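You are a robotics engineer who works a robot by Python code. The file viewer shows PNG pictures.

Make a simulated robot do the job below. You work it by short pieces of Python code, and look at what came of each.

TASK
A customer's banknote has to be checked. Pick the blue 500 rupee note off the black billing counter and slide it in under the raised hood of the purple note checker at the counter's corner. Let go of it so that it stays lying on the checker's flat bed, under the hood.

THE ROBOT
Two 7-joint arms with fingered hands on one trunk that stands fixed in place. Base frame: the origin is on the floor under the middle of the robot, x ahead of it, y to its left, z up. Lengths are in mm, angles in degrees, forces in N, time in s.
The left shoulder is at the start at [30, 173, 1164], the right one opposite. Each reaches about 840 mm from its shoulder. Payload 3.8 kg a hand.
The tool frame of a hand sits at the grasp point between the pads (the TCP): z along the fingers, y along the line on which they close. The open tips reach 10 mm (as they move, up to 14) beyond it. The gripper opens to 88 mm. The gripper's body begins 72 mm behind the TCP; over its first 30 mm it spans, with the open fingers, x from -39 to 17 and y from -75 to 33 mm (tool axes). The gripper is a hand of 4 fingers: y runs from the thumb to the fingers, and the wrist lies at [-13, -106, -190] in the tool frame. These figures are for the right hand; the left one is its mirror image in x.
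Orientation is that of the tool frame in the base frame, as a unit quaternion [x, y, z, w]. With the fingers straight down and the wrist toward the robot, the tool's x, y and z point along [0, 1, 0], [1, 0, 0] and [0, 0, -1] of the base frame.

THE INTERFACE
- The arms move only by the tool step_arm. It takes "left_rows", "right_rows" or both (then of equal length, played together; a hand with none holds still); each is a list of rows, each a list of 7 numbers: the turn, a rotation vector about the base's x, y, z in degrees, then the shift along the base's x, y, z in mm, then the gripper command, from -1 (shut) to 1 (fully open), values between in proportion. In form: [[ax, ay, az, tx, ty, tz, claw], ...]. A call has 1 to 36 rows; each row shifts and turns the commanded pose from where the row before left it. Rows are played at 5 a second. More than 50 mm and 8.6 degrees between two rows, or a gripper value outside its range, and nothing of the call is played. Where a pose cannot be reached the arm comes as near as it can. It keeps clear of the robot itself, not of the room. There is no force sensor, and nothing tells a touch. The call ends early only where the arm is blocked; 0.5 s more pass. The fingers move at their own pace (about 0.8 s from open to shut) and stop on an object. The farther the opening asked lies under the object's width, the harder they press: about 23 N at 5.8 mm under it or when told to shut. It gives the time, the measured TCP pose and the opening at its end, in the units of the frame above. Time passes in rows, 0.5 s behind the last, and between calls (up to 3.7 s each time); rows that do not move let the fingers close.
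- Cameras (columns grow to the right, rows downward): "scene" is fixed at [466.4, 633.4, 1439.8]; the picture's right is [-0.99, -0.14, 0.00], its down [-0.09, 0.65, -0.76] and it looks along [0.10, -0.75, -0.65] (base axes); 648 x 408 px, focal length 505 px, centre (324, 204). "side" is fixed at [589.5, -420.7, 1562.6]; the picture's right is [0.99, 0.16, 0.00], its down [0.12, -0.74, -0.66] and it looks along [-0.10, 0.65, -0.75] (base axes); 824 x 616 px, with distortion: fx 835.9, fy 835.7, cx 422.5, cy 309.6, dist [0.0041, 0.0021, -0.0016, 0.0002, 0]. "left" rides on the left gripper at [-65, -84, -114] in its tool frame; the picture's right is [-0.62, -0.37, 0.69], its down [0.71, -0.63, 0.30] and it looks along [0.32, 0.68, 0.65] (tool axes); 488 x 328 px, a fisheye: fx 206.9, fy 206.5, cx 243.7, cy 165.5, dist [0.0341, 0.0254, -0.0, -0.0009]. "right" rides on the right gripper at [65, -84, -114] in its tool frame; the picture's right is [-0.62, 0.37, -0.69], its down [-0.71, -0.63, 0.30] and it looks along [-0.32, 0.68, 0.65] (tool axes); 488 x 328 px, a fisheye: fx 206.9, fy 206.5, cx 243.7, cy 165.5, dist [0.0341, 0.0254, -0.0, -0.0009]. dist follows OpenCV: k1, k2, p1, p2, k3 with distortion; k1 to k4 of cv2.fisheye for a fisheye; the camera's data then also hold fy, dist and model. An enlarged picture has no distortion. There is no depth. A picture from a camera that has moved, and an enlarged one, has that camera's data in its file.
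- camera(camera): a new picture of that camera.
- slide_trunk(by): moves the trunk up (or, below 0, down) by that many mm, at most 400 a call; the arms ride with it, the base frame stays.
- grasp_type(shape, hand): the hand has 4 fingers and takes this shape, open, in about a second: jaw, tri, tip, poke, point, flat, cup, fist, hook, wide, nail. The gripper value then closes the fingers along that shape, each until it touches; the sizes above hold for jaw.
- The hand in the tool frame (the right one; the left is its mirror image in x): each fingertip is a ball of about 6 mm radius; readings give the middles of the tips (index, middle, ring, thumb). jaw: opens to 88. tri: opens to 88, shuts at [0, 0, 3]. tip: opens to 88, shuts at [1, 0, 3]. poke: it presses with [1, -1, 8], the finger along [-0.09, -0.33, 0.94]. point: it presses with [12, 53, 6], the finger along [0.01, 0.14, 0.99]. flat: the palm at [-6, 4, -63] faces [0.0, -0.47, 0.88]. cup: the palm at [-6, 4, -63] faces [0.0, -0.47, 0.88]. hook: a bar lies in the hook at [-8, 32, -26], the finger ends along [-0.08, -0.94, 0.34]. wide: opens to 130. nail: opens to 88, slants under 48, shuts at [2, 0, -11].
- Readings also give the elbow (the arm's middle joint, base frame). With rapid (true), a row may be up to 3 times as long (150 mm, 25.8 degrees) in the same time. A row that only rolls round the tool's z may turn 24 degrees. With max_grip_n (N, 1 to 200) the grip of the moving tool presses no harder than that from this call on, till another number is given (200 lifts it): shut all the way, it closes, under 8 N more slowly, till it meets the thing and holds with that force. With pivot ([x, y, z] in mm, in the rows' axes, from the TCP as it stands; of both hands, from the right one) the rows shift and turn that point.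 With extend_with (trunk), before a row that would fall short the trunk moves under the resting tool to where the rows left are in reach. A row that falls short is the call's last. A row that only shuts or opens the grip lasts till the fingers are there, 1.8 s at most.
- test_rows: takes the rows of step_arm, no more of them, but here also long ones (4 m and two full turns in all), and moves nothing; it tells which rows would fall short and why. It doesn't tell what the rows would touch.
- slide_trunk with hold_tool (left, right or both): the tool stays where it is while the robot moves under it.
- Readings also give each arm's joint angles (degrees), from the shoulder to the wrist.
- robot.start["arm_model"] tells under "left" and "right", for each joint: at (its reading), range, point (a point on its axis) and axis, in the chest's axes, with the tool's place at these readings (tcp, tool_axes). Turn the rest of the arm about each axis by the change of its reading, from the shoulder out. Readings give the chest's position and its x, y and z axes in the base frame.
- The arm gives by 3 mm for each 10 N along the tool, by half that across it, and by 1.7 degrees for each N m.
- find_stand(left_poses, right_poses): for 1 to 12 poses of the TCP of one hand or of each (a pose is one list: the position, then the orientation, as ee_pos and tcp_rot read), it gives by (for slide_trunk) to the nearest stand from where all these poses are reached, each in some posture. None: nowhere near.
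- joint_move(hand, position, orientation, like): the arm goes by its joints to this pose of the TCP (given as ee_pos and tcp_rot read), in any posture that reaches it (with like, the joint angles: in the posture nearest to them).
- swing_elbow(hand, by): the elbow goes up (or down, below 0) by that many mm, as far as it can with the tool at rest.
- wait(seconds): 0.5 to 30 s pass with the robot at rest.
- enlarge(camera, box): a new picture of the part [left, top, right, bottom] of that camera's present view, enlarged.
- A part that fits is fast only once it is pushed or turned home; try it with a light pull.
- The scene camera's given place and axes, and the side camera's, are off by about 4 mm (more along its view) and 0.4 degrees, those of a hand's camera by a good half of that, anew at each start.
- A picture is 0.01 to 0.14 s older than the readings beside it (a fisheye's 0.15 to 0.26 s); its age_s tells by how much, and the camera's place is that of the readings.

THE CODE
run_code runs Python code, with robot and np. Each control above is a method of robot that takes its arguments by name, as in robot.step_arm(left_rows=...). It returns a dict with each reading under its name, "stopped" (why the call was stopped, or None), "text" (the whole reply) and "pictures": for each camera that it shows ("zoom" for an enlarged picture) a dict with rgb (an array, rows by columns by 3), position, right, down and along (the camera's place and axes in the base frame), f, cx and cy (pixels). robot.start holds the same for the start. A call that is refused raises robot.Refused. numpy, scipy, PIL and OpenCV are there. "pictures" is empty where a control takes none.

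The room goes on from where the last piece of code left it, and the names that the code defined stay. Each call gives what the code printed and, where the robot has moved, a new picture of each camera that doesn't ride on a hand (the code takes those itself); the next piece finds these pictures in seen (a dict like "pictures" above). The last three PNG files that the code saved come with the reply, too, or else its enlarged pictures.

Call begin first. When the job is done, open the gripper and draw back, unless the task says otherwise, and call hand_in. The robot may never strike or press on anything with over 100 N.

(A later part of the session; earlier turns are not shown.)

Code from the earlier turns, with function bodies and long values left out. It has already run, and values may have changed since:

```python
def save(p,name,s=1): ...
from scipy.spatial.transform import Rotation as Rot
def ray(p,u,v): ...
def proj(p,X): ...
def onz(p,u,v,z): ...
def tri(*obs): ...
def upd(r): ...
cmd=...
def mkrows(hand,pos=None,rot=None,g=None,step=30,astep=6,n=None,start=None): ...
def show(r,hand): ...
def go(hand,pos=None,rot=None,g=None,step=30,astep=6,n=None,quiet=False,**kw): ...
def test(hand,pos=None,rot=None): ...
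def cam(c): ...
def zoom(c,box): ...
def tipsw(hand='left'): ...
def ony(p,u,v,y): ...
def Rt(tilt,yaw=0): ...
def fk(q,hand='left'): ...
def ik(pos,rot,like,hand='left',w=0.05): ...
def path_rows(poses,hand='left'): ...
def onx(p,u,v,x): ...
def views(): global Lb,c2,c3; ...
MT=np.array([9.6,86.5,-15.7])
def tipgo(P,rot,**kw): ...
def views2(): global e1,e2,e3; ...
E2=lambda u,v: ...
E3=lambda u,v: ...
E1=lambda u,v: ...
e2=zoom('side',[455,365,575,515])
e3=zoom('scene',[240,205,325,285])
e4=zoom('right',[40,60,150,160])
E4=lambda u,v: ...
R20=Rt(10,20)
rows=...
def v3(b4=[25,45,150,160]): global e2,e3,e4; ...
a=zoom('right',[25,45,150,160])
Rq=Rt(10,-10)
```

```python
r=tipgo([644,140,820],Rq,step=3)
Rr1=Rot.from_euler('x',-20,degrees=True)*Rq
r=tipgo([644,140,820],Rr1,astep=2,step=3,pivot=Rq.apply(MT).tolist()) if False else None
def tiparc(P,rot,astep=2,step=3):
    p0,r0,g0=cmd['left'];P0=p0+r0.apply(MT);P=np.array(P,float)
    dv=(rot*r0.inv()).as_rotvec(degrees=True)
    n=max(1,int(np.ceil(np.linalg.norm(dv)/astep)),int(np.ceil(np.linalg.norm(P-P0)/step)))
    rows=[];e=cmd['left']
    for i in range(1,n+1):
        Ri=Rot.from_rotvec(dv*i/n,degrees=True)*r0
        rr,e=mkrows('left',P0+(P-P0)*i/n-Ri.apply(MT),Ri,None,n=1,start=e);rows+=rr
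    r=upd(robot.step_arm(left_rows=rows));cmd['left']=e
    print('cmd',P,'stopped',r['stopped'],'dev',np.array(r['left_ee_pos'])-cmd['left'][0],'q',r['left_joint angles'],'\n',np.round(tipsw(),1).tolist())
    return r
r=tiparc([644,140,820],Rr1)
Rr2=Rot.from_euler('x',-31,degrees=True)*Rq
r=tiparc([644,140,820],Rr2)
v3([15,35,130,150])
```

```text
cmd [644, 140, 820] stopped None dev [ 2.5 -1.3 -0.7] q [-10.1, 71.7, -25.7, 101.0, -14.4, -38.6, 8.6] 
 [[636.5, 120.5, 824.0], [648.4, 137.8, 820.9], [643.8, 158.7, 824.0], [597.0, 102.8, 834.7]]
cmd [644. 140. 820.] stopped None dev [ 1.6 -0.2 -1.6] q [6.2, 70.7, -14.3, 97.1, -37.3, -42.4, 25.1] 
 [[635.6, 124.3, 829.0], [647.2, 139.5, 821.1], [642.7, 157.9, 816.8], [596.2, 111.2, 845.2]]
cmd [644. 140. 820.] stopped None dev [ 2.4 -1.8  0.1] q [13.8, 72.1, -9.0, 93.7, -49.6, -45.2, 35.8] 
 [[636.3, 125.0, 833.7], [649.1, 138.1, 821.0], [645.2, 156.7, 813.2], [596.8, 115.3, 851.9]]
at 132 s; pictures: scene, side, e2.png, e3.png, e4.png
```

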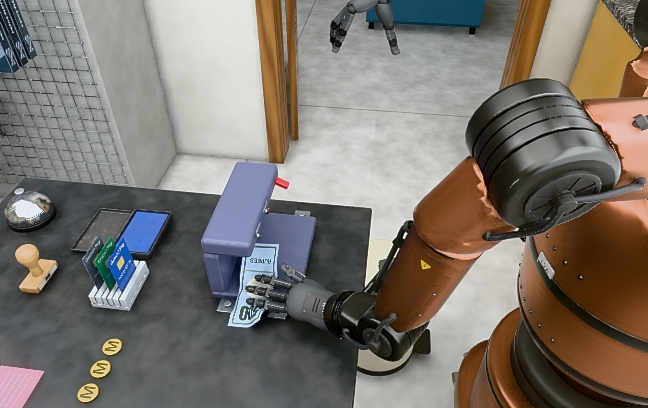

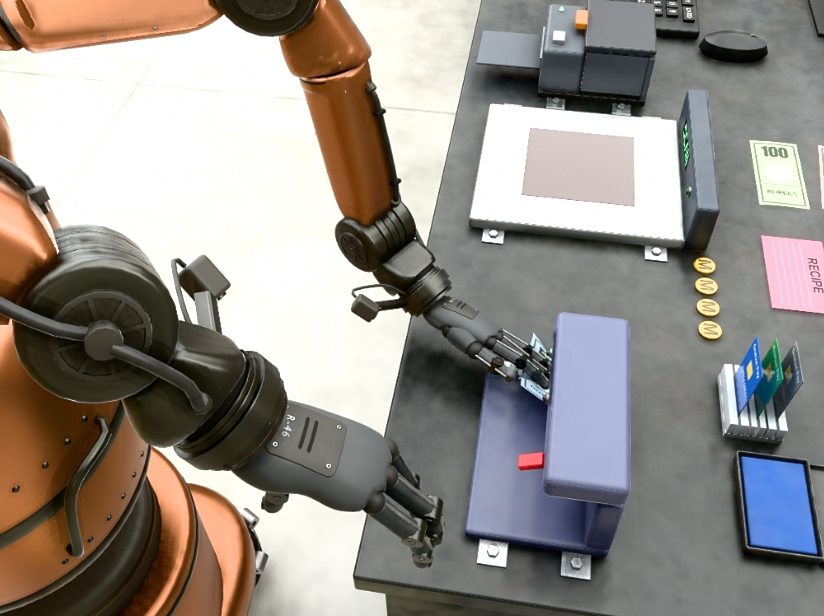

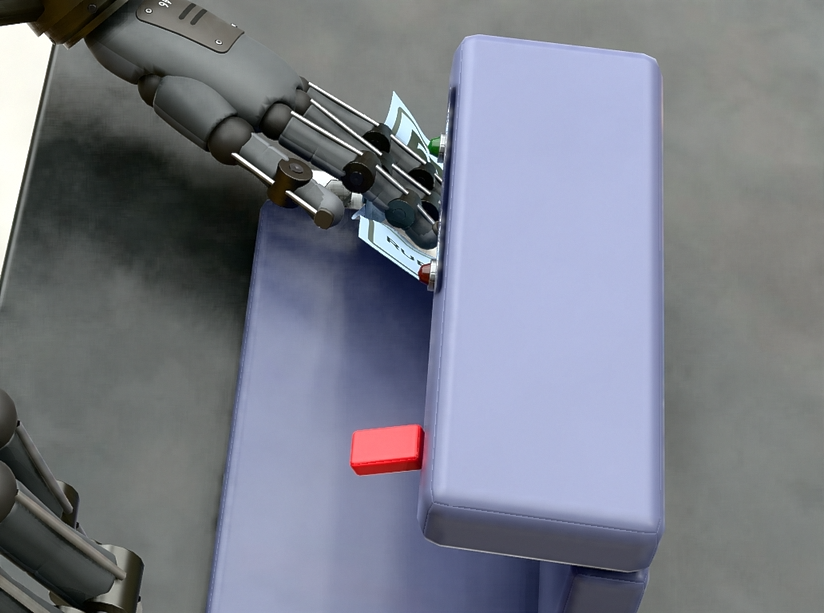

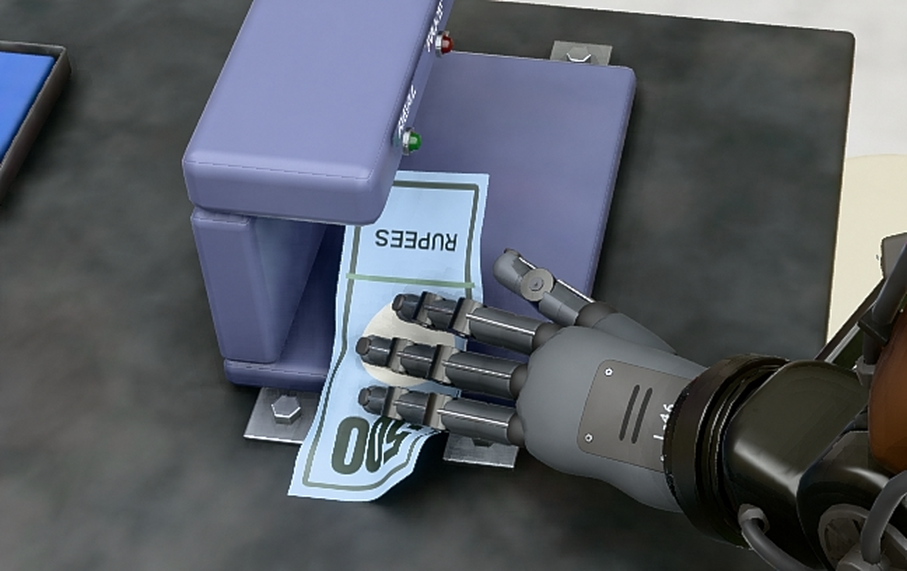

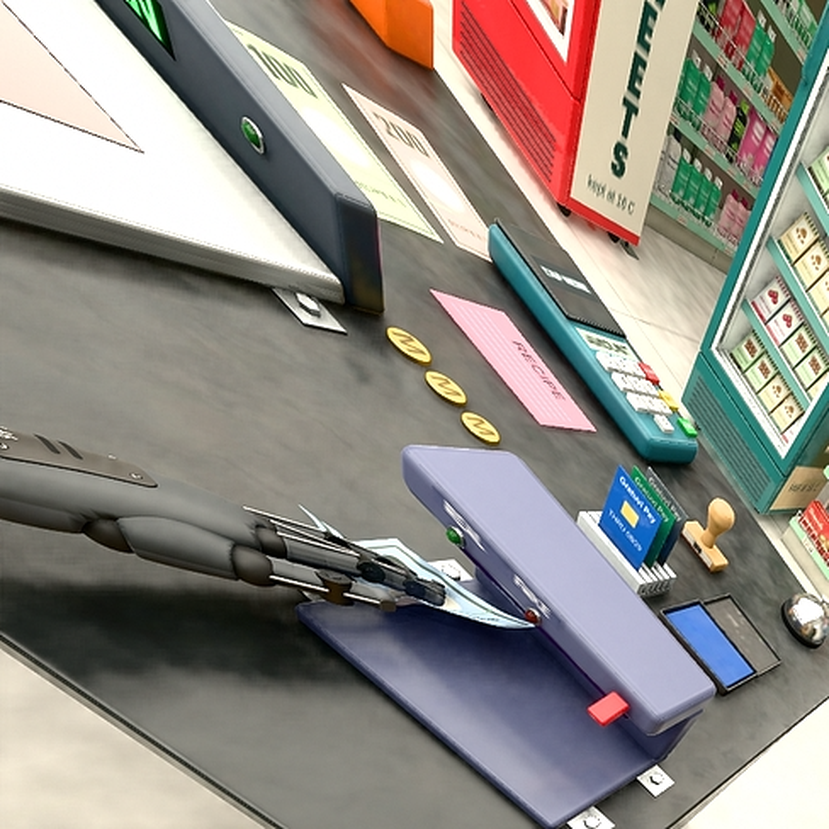

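```python
r=tiparc([644,140,820],Rq,astep=3)
r=tiparc([644,66,820],Rq,step=5)
a=zoom('right',[40,60,150,160])
r=tipgo([640,66,850],Rq,step=5)
r=tipgo([612,66,878],Rq,step=8)
r=tipgo([540,110,885],Rt(10,-5),step=15)
def v4():
    global e2,e3,e4
    e2=zoom('side',[455,350,620,530]);save(e2,'e2.png')
    e3=zoom('scene',[215,200,325,305]);save(e3,'e3.png',1.4)
    e4=zoom('right',[40,60,150,160]);save(e4,'e4.png',2)
v4()
```

```text
cmd [644. 140. 820.] stopped None dev [ 2.8 -1.7 -1. ] q [-9.3, 71.9, -24.9, 100.5, -14.8, -38.3, 8.1] 
 [[636.9, 119.9, 823.4], [650.5, 137.0, 820.6], [642.2, 156.3, 818.0], [597.4, 102.4, 834.4]]
cmd [644.  66. 820.] stopped None dev [ 2.6 -2.1 -2.1] q [-18.9, 75.7, -24.1, 99.3, -2.3, -36.6, 5.6] 
 [[636.5, 45.5, 822.7], [648.7, 63.0, 820.6], [644.3, 81.8, 821.5], [596.9, 27.9, 833.4]]
cmd [640, 66, 850] stopped None dev [ 2.  -1.2 -1.7] q [-20.7, 70.6, -24.4, 103.6, -2.5, -35.3, 5.2] 
 [[632.1, 46.3, 852.5], [644.8, 63.3, 849.0], [640.0, 82.6, 851.2], [592.7, 28.7, 863.5]]
cmd [612, 66, 878] stopped None dev [ 2.7 -1.2 -1.1] q [-24.5, 65.0, -26.0, 113.0, -2.1, -38.1, 5.7] 
 [[604.8, 46.5, 881.2], [617.5, 63.4, 877.7], [612.6, 82.8, 879.9], [565.4, 28.9, 892.2]]
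cmd [540, 110, 885] stopped None dev [ 0.8 -1.6 -0.3] q [-25.0, 61.6, -27.2, 129.8, 1.4, -51.5, 5.8] 
 [[532.5, 89.3, 889.3], [543.6, 107.3, 885.8], [537.0, 126.1, 888.0], [494.7, 68.3, 900.1]]
at 143 s; pictures: scene, side, e2.png, e3.png, e4.png
```

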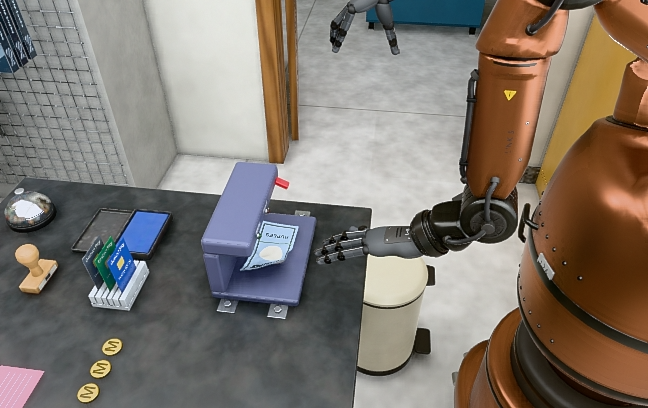

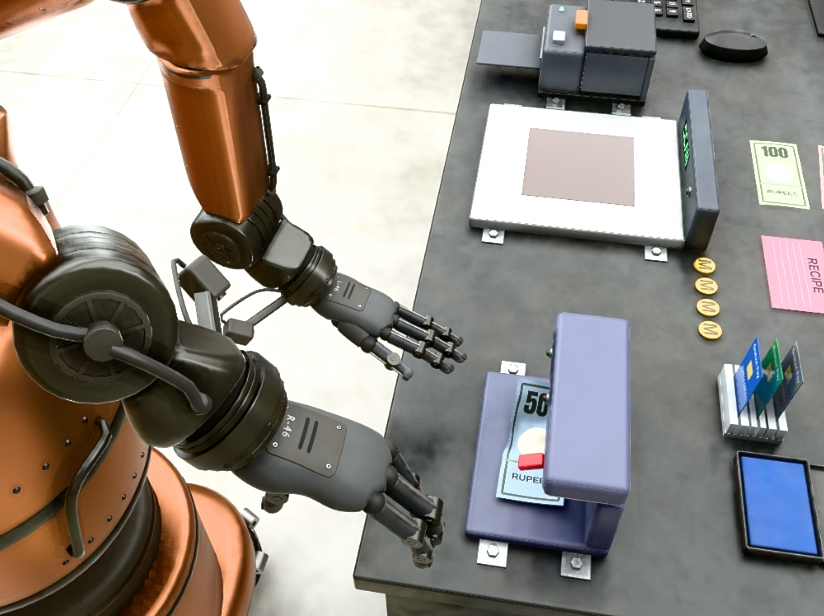

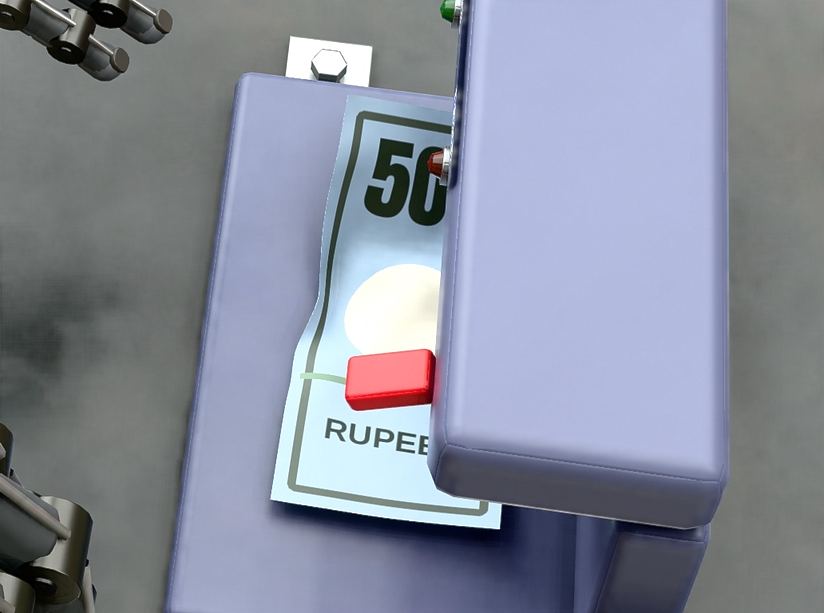

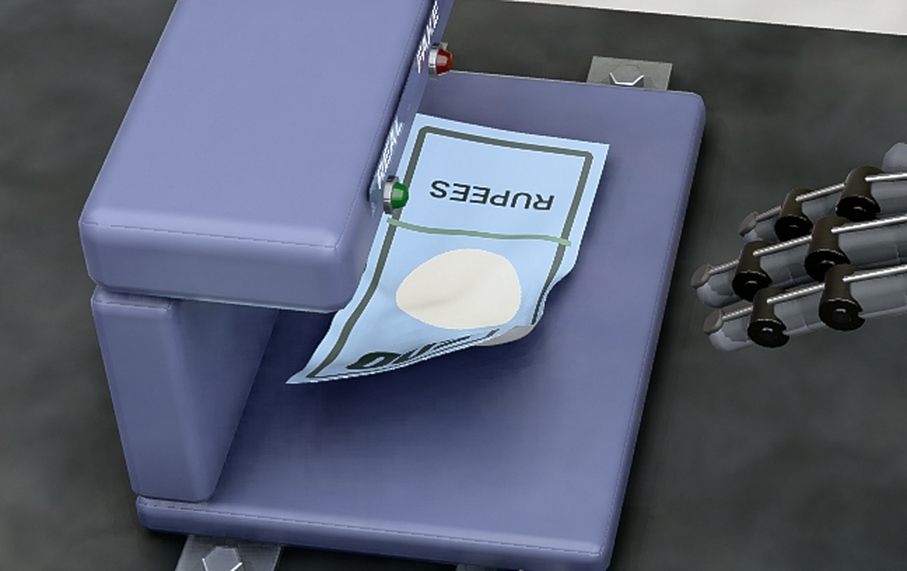

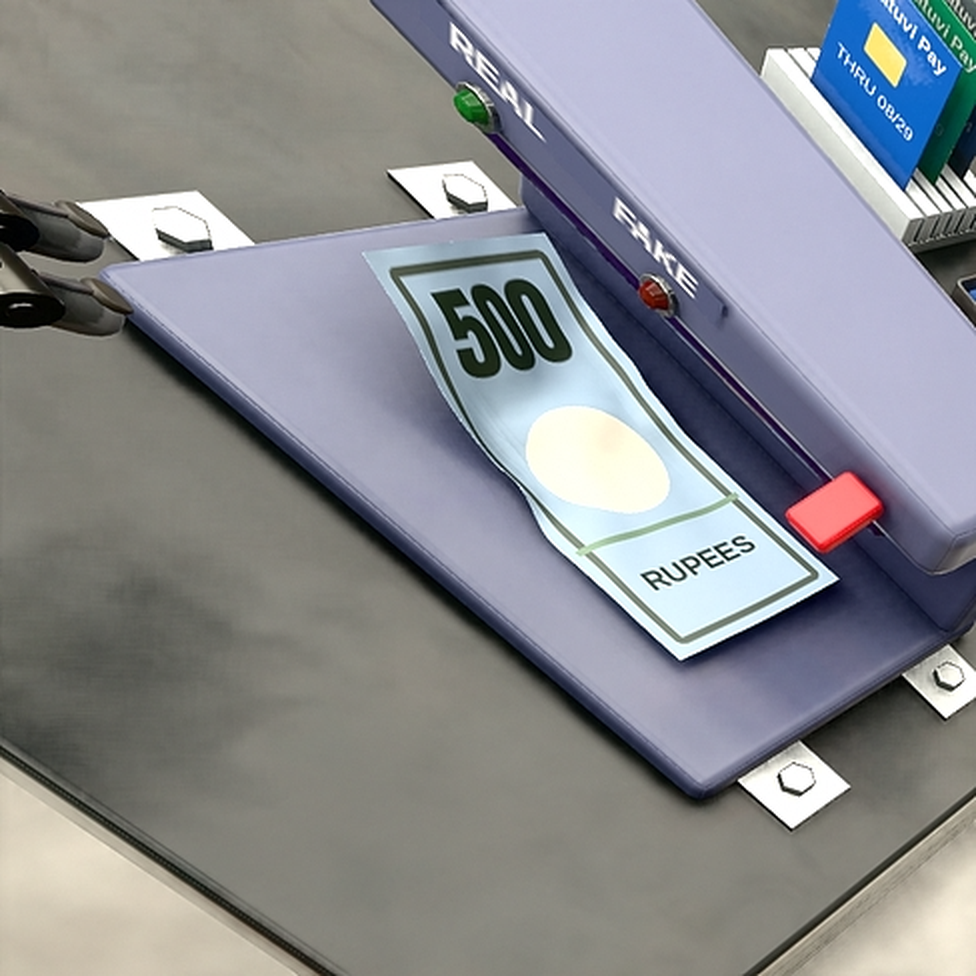

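```python
print('+y near',tri(E2(347,96),E4(362,252)))
print('+y far',tri(E3(286,383),E4(543,233)))
print('-y near',tri(E2(271,499),E3(609,144),E4(680,660)))
print('-y far',tri(E2(500,529),E3(416,114),E4(839,579)))
print('thread near',tri(E2(301,375),E3(571,243),E4(578,552)),'far',tri(E3(388,222),E4(737,495)))
print('circle c',tri(E2(410,318),E3(458,290),E4(597,459)))
print('mid 0 centre',tri(E2(427,190),E4(503,327)))
```

```text
+y near (array([606.6, 111. , 858.1]), [3.3, 3.3])
+y far (array([670.1, 122.6, 842.8]), [1.8, 1.8])
-y near (array([598.8, -11. , 822. ]), [2.6, 2.8, 2.6])
-y far (array([664.3, -12.5, 826.2]), [2.5, 1.9, 2.0])
thread near (array([603.5,  33.2, 819.9]), [3.0, 2.5, 2.8]) far (array([663.6,  33.2, 821.3]), [1.5, 1.5])
circle c (array([634.2,  58.4, 819.9]), [3.0, 2.8, 3.1])
mid 0 centre (array([634.9,  97.6, 833.7]), [3.6, 3.6])
at 143 s; pictures: none, as the robot has not moved
```

```python
Ra=Rt(13,-6);Rb=Rt(13,-3)
r=tipgo([612,68,882],Ra,step=15,astep=3)
r=tipgo([624,72,845],Ra,step=7)
r=tipgo([625,78,820],Ra,step=3)
r=tiparc([637,139,820],Rb,step=4)
r=tiparc([637,139,820],Rot.from_euler('x',-30,degrees=True)*Rb,astep=3)
r=tiparc([637,139,820],Rot.from_euler('x',-38,degrees=True)*Rb,astep=2)
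v3([15,45,130,160])
e2=zoom('left',[180,60,380,260]);save(e2,'e2.png',1.6)
```

```text
cmd [612, 68, 882] stopped None dev [ 2.6 -0.8 -1.9] q [-26.6, 67.0, -25.8, 113.6, 6.0, -42.5, 4.2] 
 [[605.7, 48.1, 884.3], [617.3, 66.0, 881.4], [611.0, 84.9, 883.2], [567.1, 27.8, 893.1]]
cmd [624, 72, 845] stopped None dev [ 0.6 -1.7 -0.1] q [-23.5, 73.2, -25.6, 107.4, 4.9, -43.2, 5.5] 
 [[615.7, 51.2, 849.1], [627.3, 69.1, 846.2], [621.0, 88.0, 848.0], [577.1, 30.9, 857.9]]
cmd [625, 78, 820] stopped None dev [ 3.1 -0.1 -0.6] q [-21.1, 76.9, -25.2, 104.5, 4.0, -44.7, 5.8] 
 [[619.2, 58.9, 823.7], [629.8, 77.2, 821.5], [624.4, 95.6, 822.6], [580.5, 38.5, 832.5]]
cmd [637. 139. 820.] stopped None dev [ 2.2 -1.7 -1.4] q [-14.5, 74.9, -26.6, 103.2, -1.4, -44.1, 7.3] 
 [[630.9, 117.9, 822.6], [640.9, 136.2, 820.8], [634.7, 154.4, 821.9], [593.5, 95.3, 831.8]]
cmd [637. 139. 820.] stopped None dev [ 2.1 -0.8  0. ] q [7.3, 72.2, -12.4, 99.3, -33.0, -49.4, 31.3] 
 [[630.5, 124.0, 833.7], [642.3, 138.6, 824.8], [635.6, 156.3, 815.1], [593.1, 108.8, 852.6]]
cmd [637. 139. 820.] stopped None dev [ 3.   0.1 -1.7] q [12.4, 73.1, -9.1, 97.2, -41.3, -50.7, 38.9] 
 [[631.7, 126.9, 833.1], [642.4, 141.0, 820.5], [634.4, 156.3, 807.3], [594.5, 114.5, 854.4]]
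at 157 s; pictures: scene, side, e3.png, e4.png, e2.png
```

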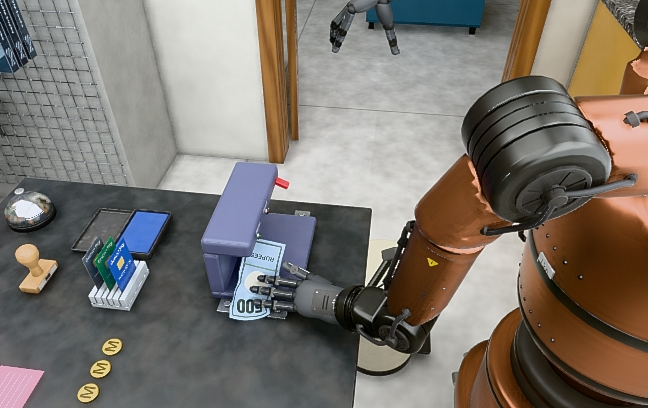

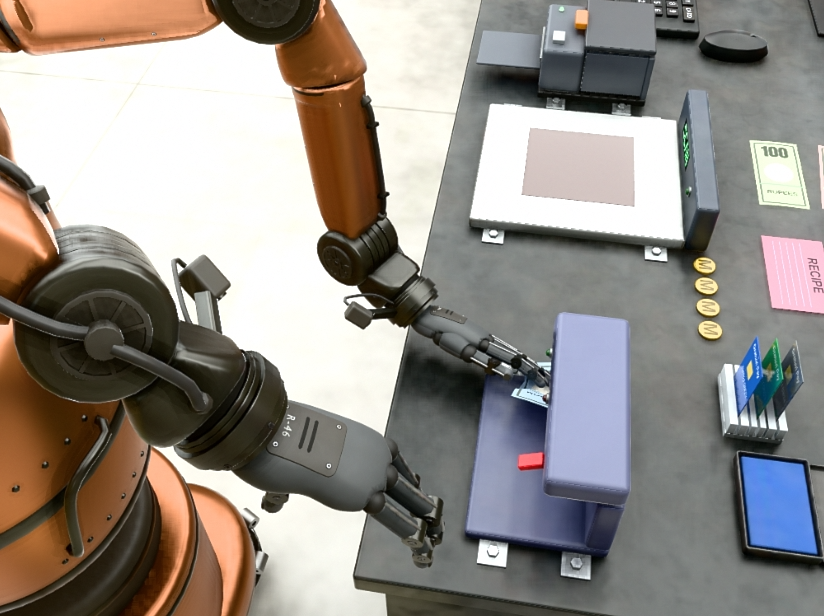

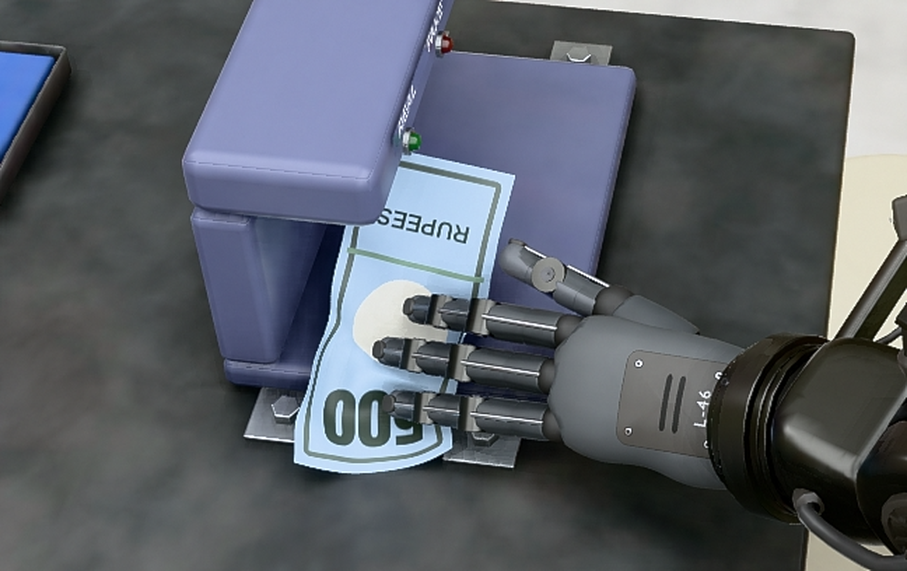

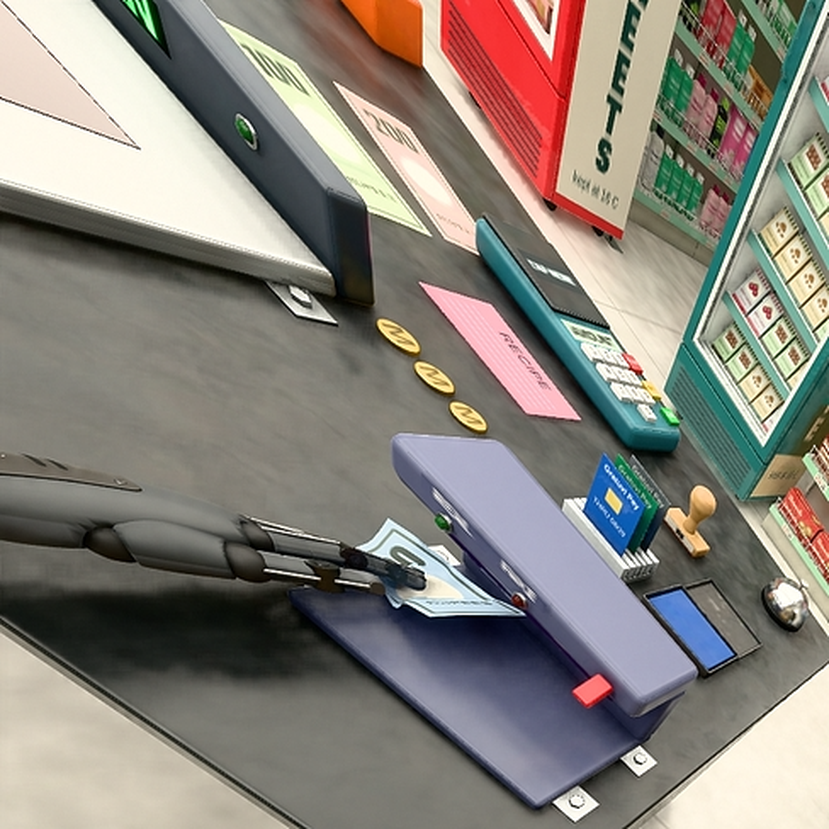

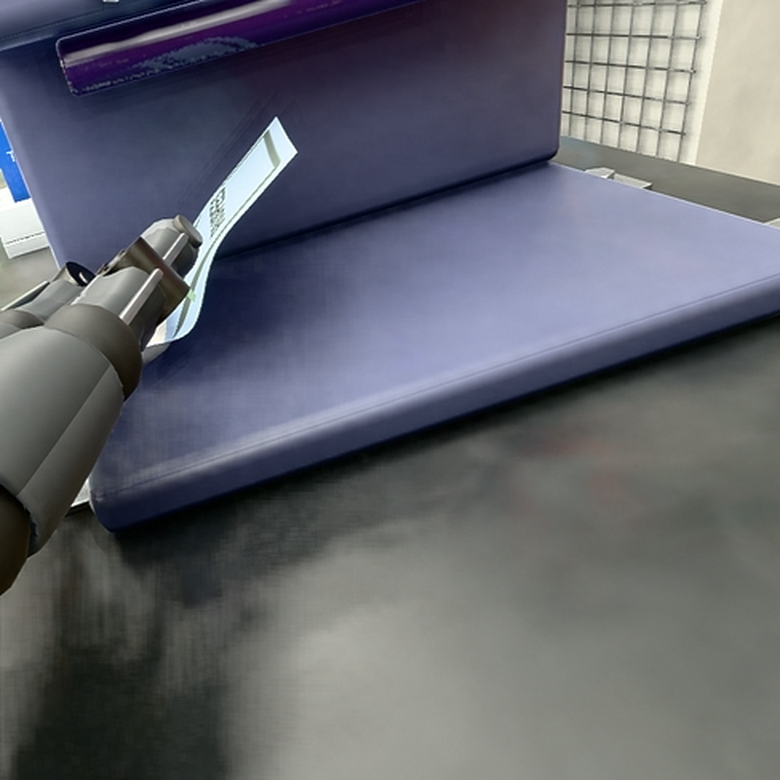

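```python
r=tiparc([637,139,819.5],Rb,astep=3)
r=tiparc([637,120,819.5],Rb,step=4)
a=zoom('scene',[205,200,335,345]);save(a,'e3.png',1.4)
```

```text
cmd [637.  139.  819.5] stopped None dev [ 2.3 -1.1 -0. ] q [-13.6, 75.0, -25.8, 102.7, -1.4, -43.9, 6.7] 
 [[631.2, 119.0, 823.4], [641.6, 137.2, 823.3], [634.2, 156.1, 820.8], [593.9, 96.3, 832.7]]
cmd [637.  120.  819.5] stopped None dev [ 1.9 -1.8 -0.8] q [-16.0, 76.1, -25.2, 102.4, 2.0, -43.7, 5.9] 
 [[630.6, 99.4, 822.8], [642.1, 117.4, 820.9], [634.9, 133.8, 826.7], [593.4, 76.7, 832.1]]
at 162 s; pictures: scene, side, e3.png
```

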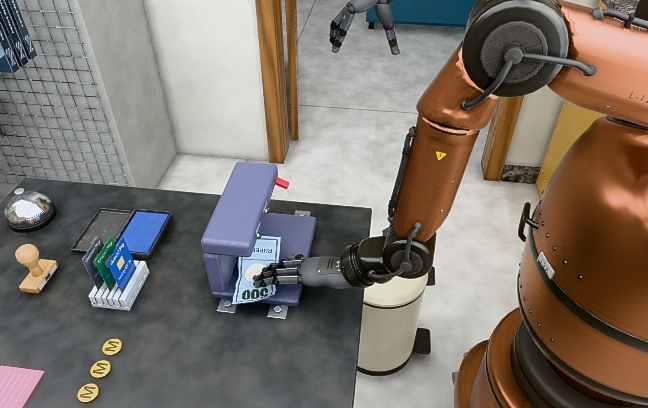

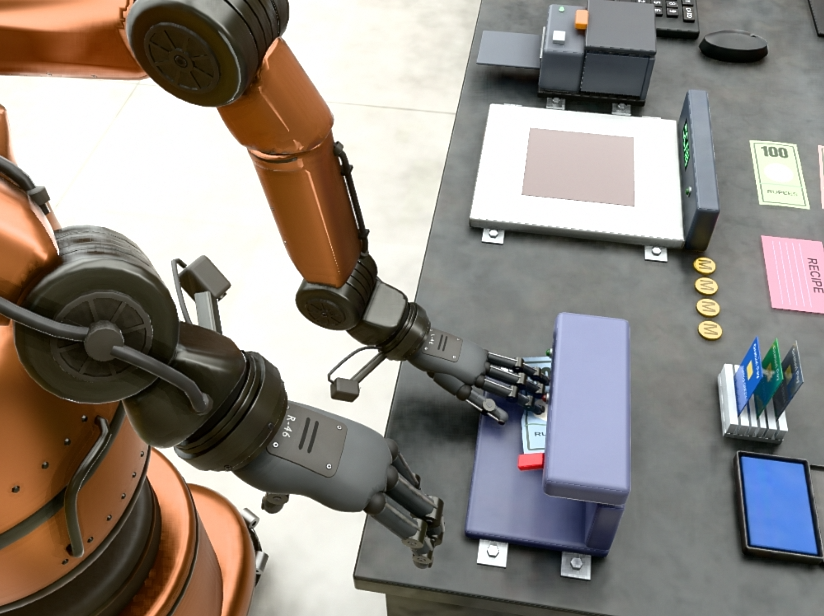

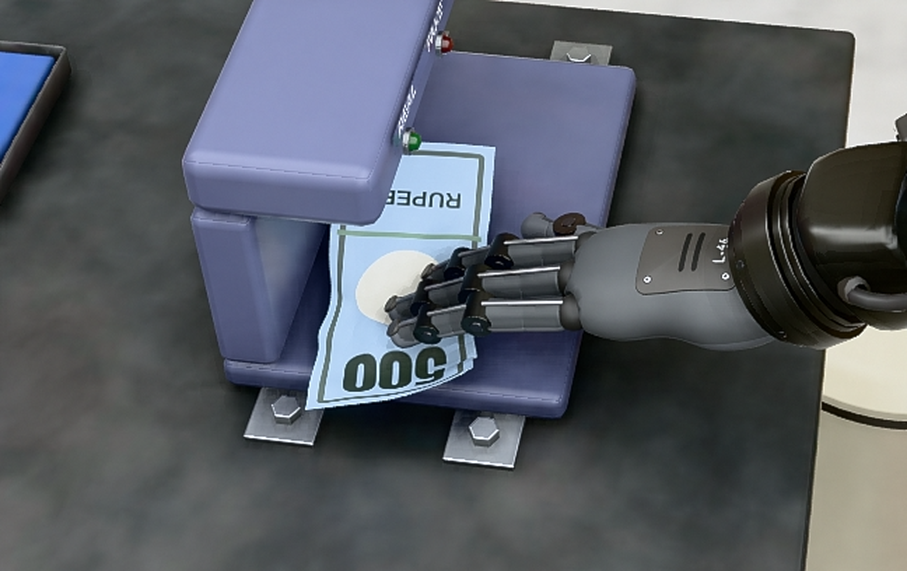

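```python
r=tiparc([638,68,819.5],Rt(13,-5),step=4)
r=tipgo([636,68,850],Rt(13,-5),step=5)
r=tipgo([612,68,878],Rt(13,-5),step=8)
r=tipgo([540,110,885],Rt(10,-5),step=15)
v4()
```

```text
cmd [638.   68.  819.5] stopped None dev [ 3.3 -1.3 -0.4] q [-22.2, 77.9, -25.0, 100.9, 6.8, -41.5, 5.4] 
 [[632.4, 48.1, 823.1], [642.9, 66.3, 821.4], [637.1, 85.4, 822.5], [594.3, 26.7, 832.3]]
cmd [636, 68, 850] stopped None dev [ 4.3 -1.6 -1.1] q [-23.8, 72.8, -25.3, 104.8, 6.5, -39.9, 4.9] 
 [[631.5, 47.9, 852.7], [642.5, 65.5, 850.2], [636.2, 85.2, 852.0], [593.5, 26.5, 862.0]]
cmd [612, 68, 878] stopped None dev [ 2.4 -0.7 -1.5] q [-26.7, 67.5, -25.6, 113.1, 7.2, -42.3, 4.4] 
 [[605.6, 48.8, 880.3], [616.6, 66.4, 877.8], [610.3, 86.1, 879.6], [567.6, 27.4, 889.6]]
cmd [540, 110, 885] stopped None dev [ 3.4 -0.9 -0.2] q [-24.4, 60.9, -26.6, 129.8, 1.4, -51.2, 4.9] 
 [[534.7, 90.5, 889.2], [545.6, 108.1, 886.2], [539.4, 127.8, 888.4], [497.2, 69.1, 900.3]]
at 170 s; pictures: scene, side, e2.png, e3.png, e4.png
```

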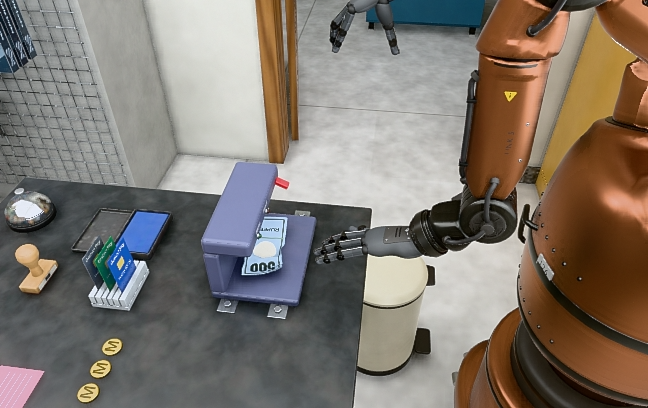

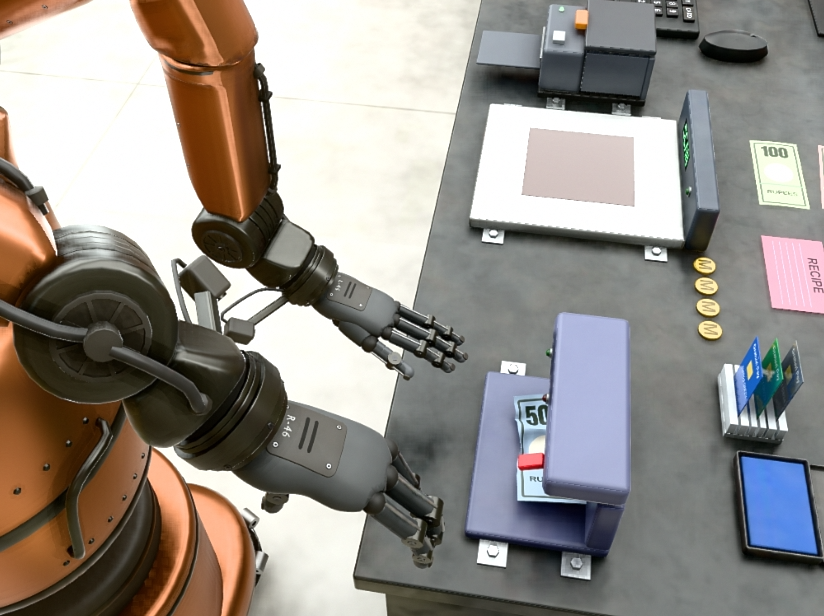

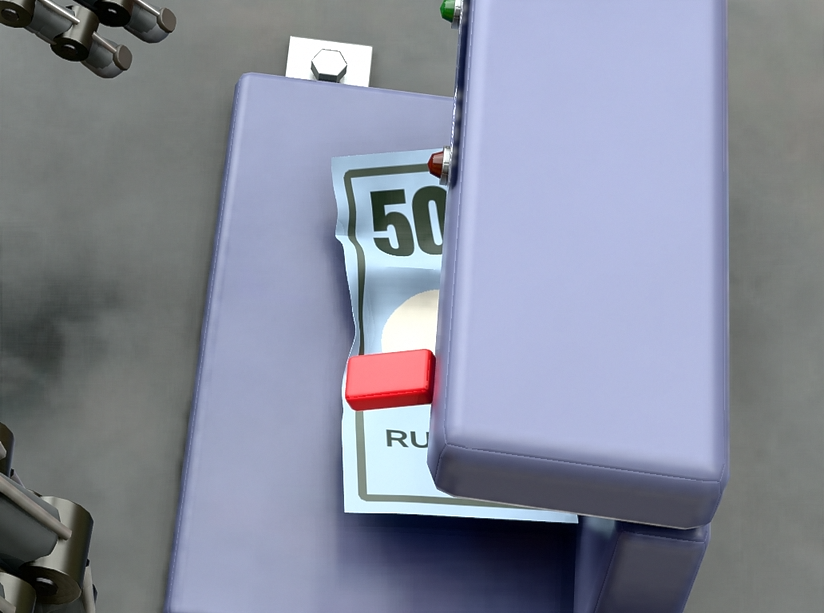

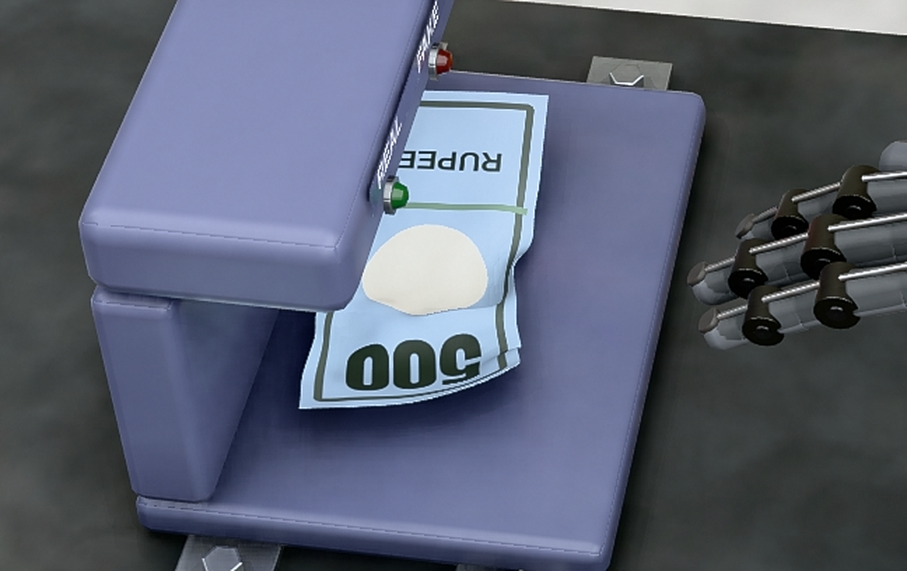

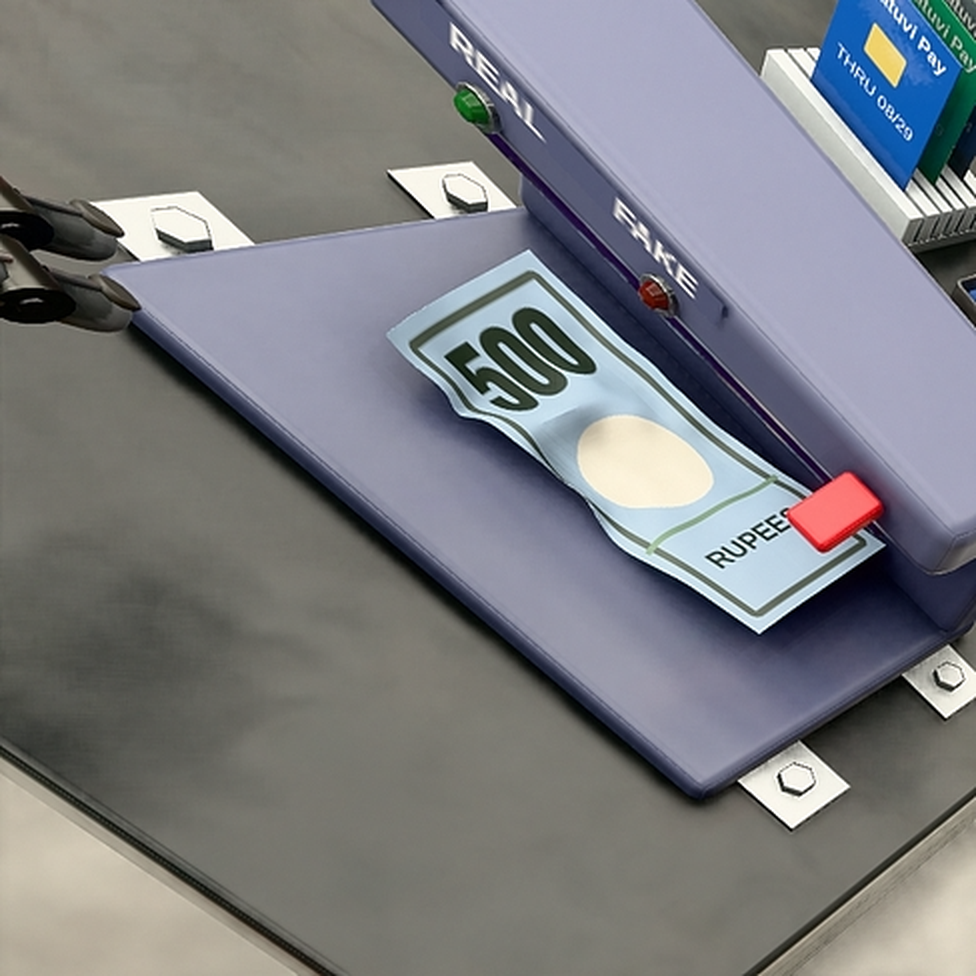

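```python
print('+y near',tri(E2(331,158),E3(521,360),E4(386,333)))
print('+y far',tri(E3(299,408),E4(528,250)))
print('-y near',tri(E2(345,512),E3(548,95),E4(759,633)))
print('-y far',tri(E2(578,523),E4(887,545)))
print('thread near',tri(E3(527,210),E4(647,551)))
print('circle c',tri(E3(424,270),E4(644,461)))
print('mid 0 centre',tri(E3(412,366),E4(520,357)))
print('wall foot',tri(E3(212,498),E4(527,208)), 'bed corner',tri(E3(608,555),E4(103,271),E2(240,74)))
e1=zoom('left',[215,50,375,210]);save(e1,'e1.png',2)
```

```text
+y near (array([604.9, 100.8, 838.8]), [3.4, 2.4, 3.3])
+y far (array([666.8, 123.9, 834. ]), [1.9, 1.9])
-y near (array([620. , -18.5, 834.3]), [2.7, 2.8, 2.5])
-y far (array([684.5, -11.9, 834.7]), [2.1, 2.1])
thread near (array([619.5,  25.9, 825.4]), [1.9, 1.9])
circle c (array([646.2,  54.4, 823. ]), [2.4, 2.4])
mid 0 centre (array([640. ,  96.3, 825.8]), [2.2, 2.2])
wall foot (array([688.4, 147.7, 819.1]), [1.2, 1.2]) bed corner (array([572.6, 147.5, 813.5]), [1.2, 3.0, 3.2])
at 170 s; pictures: e1.png
```

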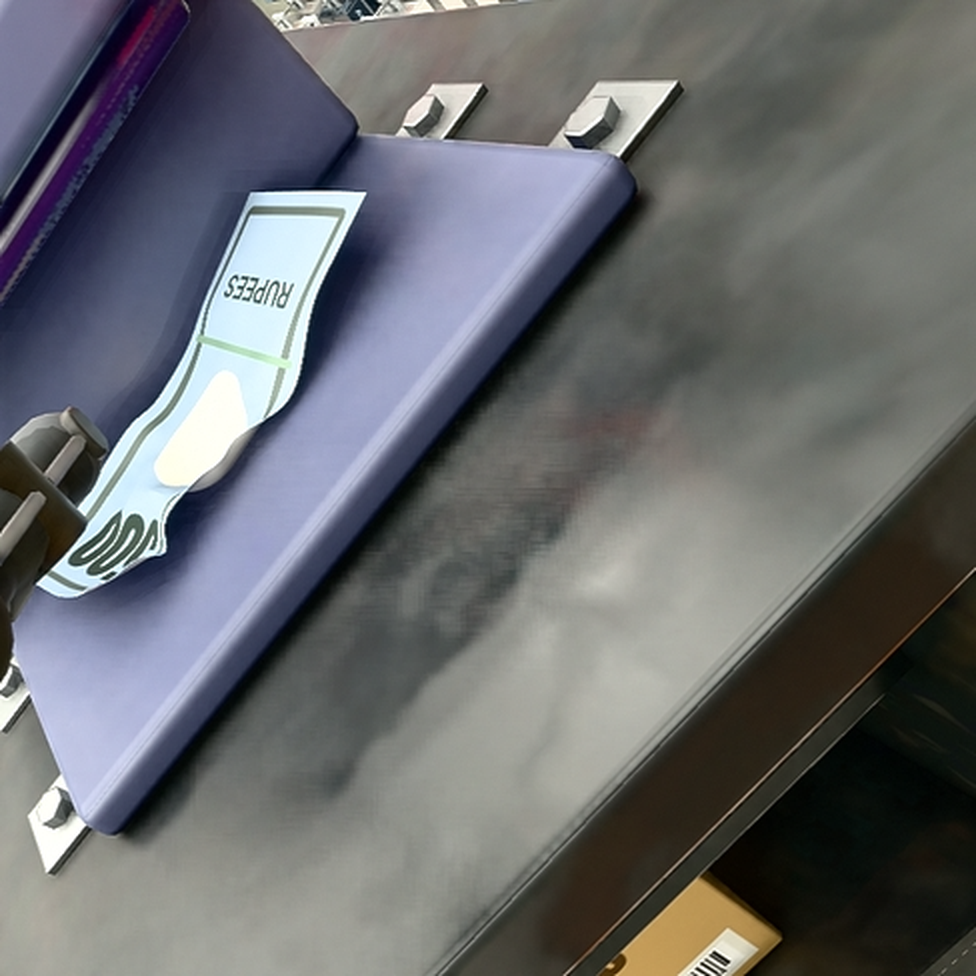

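```python
Ra=Rt(12,3)
r=tipgo([580,33,858],Ra,step=15,astep=3)
r=tipgo([645,33,850],Ra,step=10)
r=tipgo([646,33,821],Ra,step=4)
r=tiparc([649.5,30,821],Rt(12,-3),astep=1.5,step=2)
a=zoom('right',[40,60,150,160])
r=tipgo([648,30,850],Rt(12,-3),step=4)
r=tipgo([590,35,860],Rt(12,-3),step=10)
r=tipgo([540,110,885],Rt(10,-5),step=15)
v4()
```

```text
cmd [580, 33, 858] stopped None dev [ 4.1 -1.5 -0.7] q [-35.7, 73.2, -22.8, 113.2, 28.6, -43.2, 1.9] 
 [[578.0, 12.0, 861.4], [586.5, 30.9, 858.8], [577.5, 49.6, 860.7], [543.5, -14.5, 871.3]]
cmd [645, 33, 850] stopped None dev [ 2.6 -1.6 -1. ] q [-32.2, 76.8, -25.2, 98.4, 29.3, -33.0, -2.2] 
 [[641.6, 11.8, 853.0], [650.0, 30.8, 850.4], [641.0, 49.4, 852.4], [607.1, -14.7, 862.9]]
cmd [646, 33, 821] stopped None dev [ 2.6 -1.1 -0.3] q [-30.3, 81.2, -24.5, 95.0, 28.9, -34.4, -1.5] 
 [[642.5, 12.4, 824.8], [651.0, 31.3, 822.2], [642.0, 50.0, 824.1], [608.0, -14.1, 834.7]]
cmd [649.5  30.  821. ] stopped None dev [ 1.5 -3.7 -0.8] q [-26.3, 79.6, -23.0, 95.7, 18.4, -35.6, -0.8] 
 [[643.0, 7.3, 824.1], [653.3, 25.3, 821.6], [646.3, 44.7, 823.7], [605.9, -15.6, 833.9]]
cmd [648, 30, 850] stopped None dev [ 3.  -1.1 -1.8] q [-28.5, 75.5, -24.0, 99.2, 18.3, -34.3, -0.4] 
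 [[643.1, 10.2, 852.0], [653.4, 28.3, 849.5], [646.3, 47.7, 851.5], [606.1, -12.7, 862.0]]
cmd [590, 35, 860] stopped None dev [ 1.8 -2.7 -0.9] q [-31.1, 71.4, -22.6, 113.4, 18.1, -43.9, 1.5] 
 [[583.8, 13.7, 863.0], [594.1, 31.7, 860.5], [587.0, 51.2, 862.5], [546.9, -9.3, 873.0]]
cmd [540, 110, 885] stopped None dev [ 2.3 -2.5  0.8] q [-23.0, 60.5, -25.3, 129.9, 2.0, -51.7, 3.5] 
 [[533.5, 89.2, 890.5], [544.4, 106.8, 887.6], [538.1, 126.6, 889.7], [496.0, 67.8, 901.7]]
at 183 s; pictures: scene, side, e2.png, e3.png, e4.png
```

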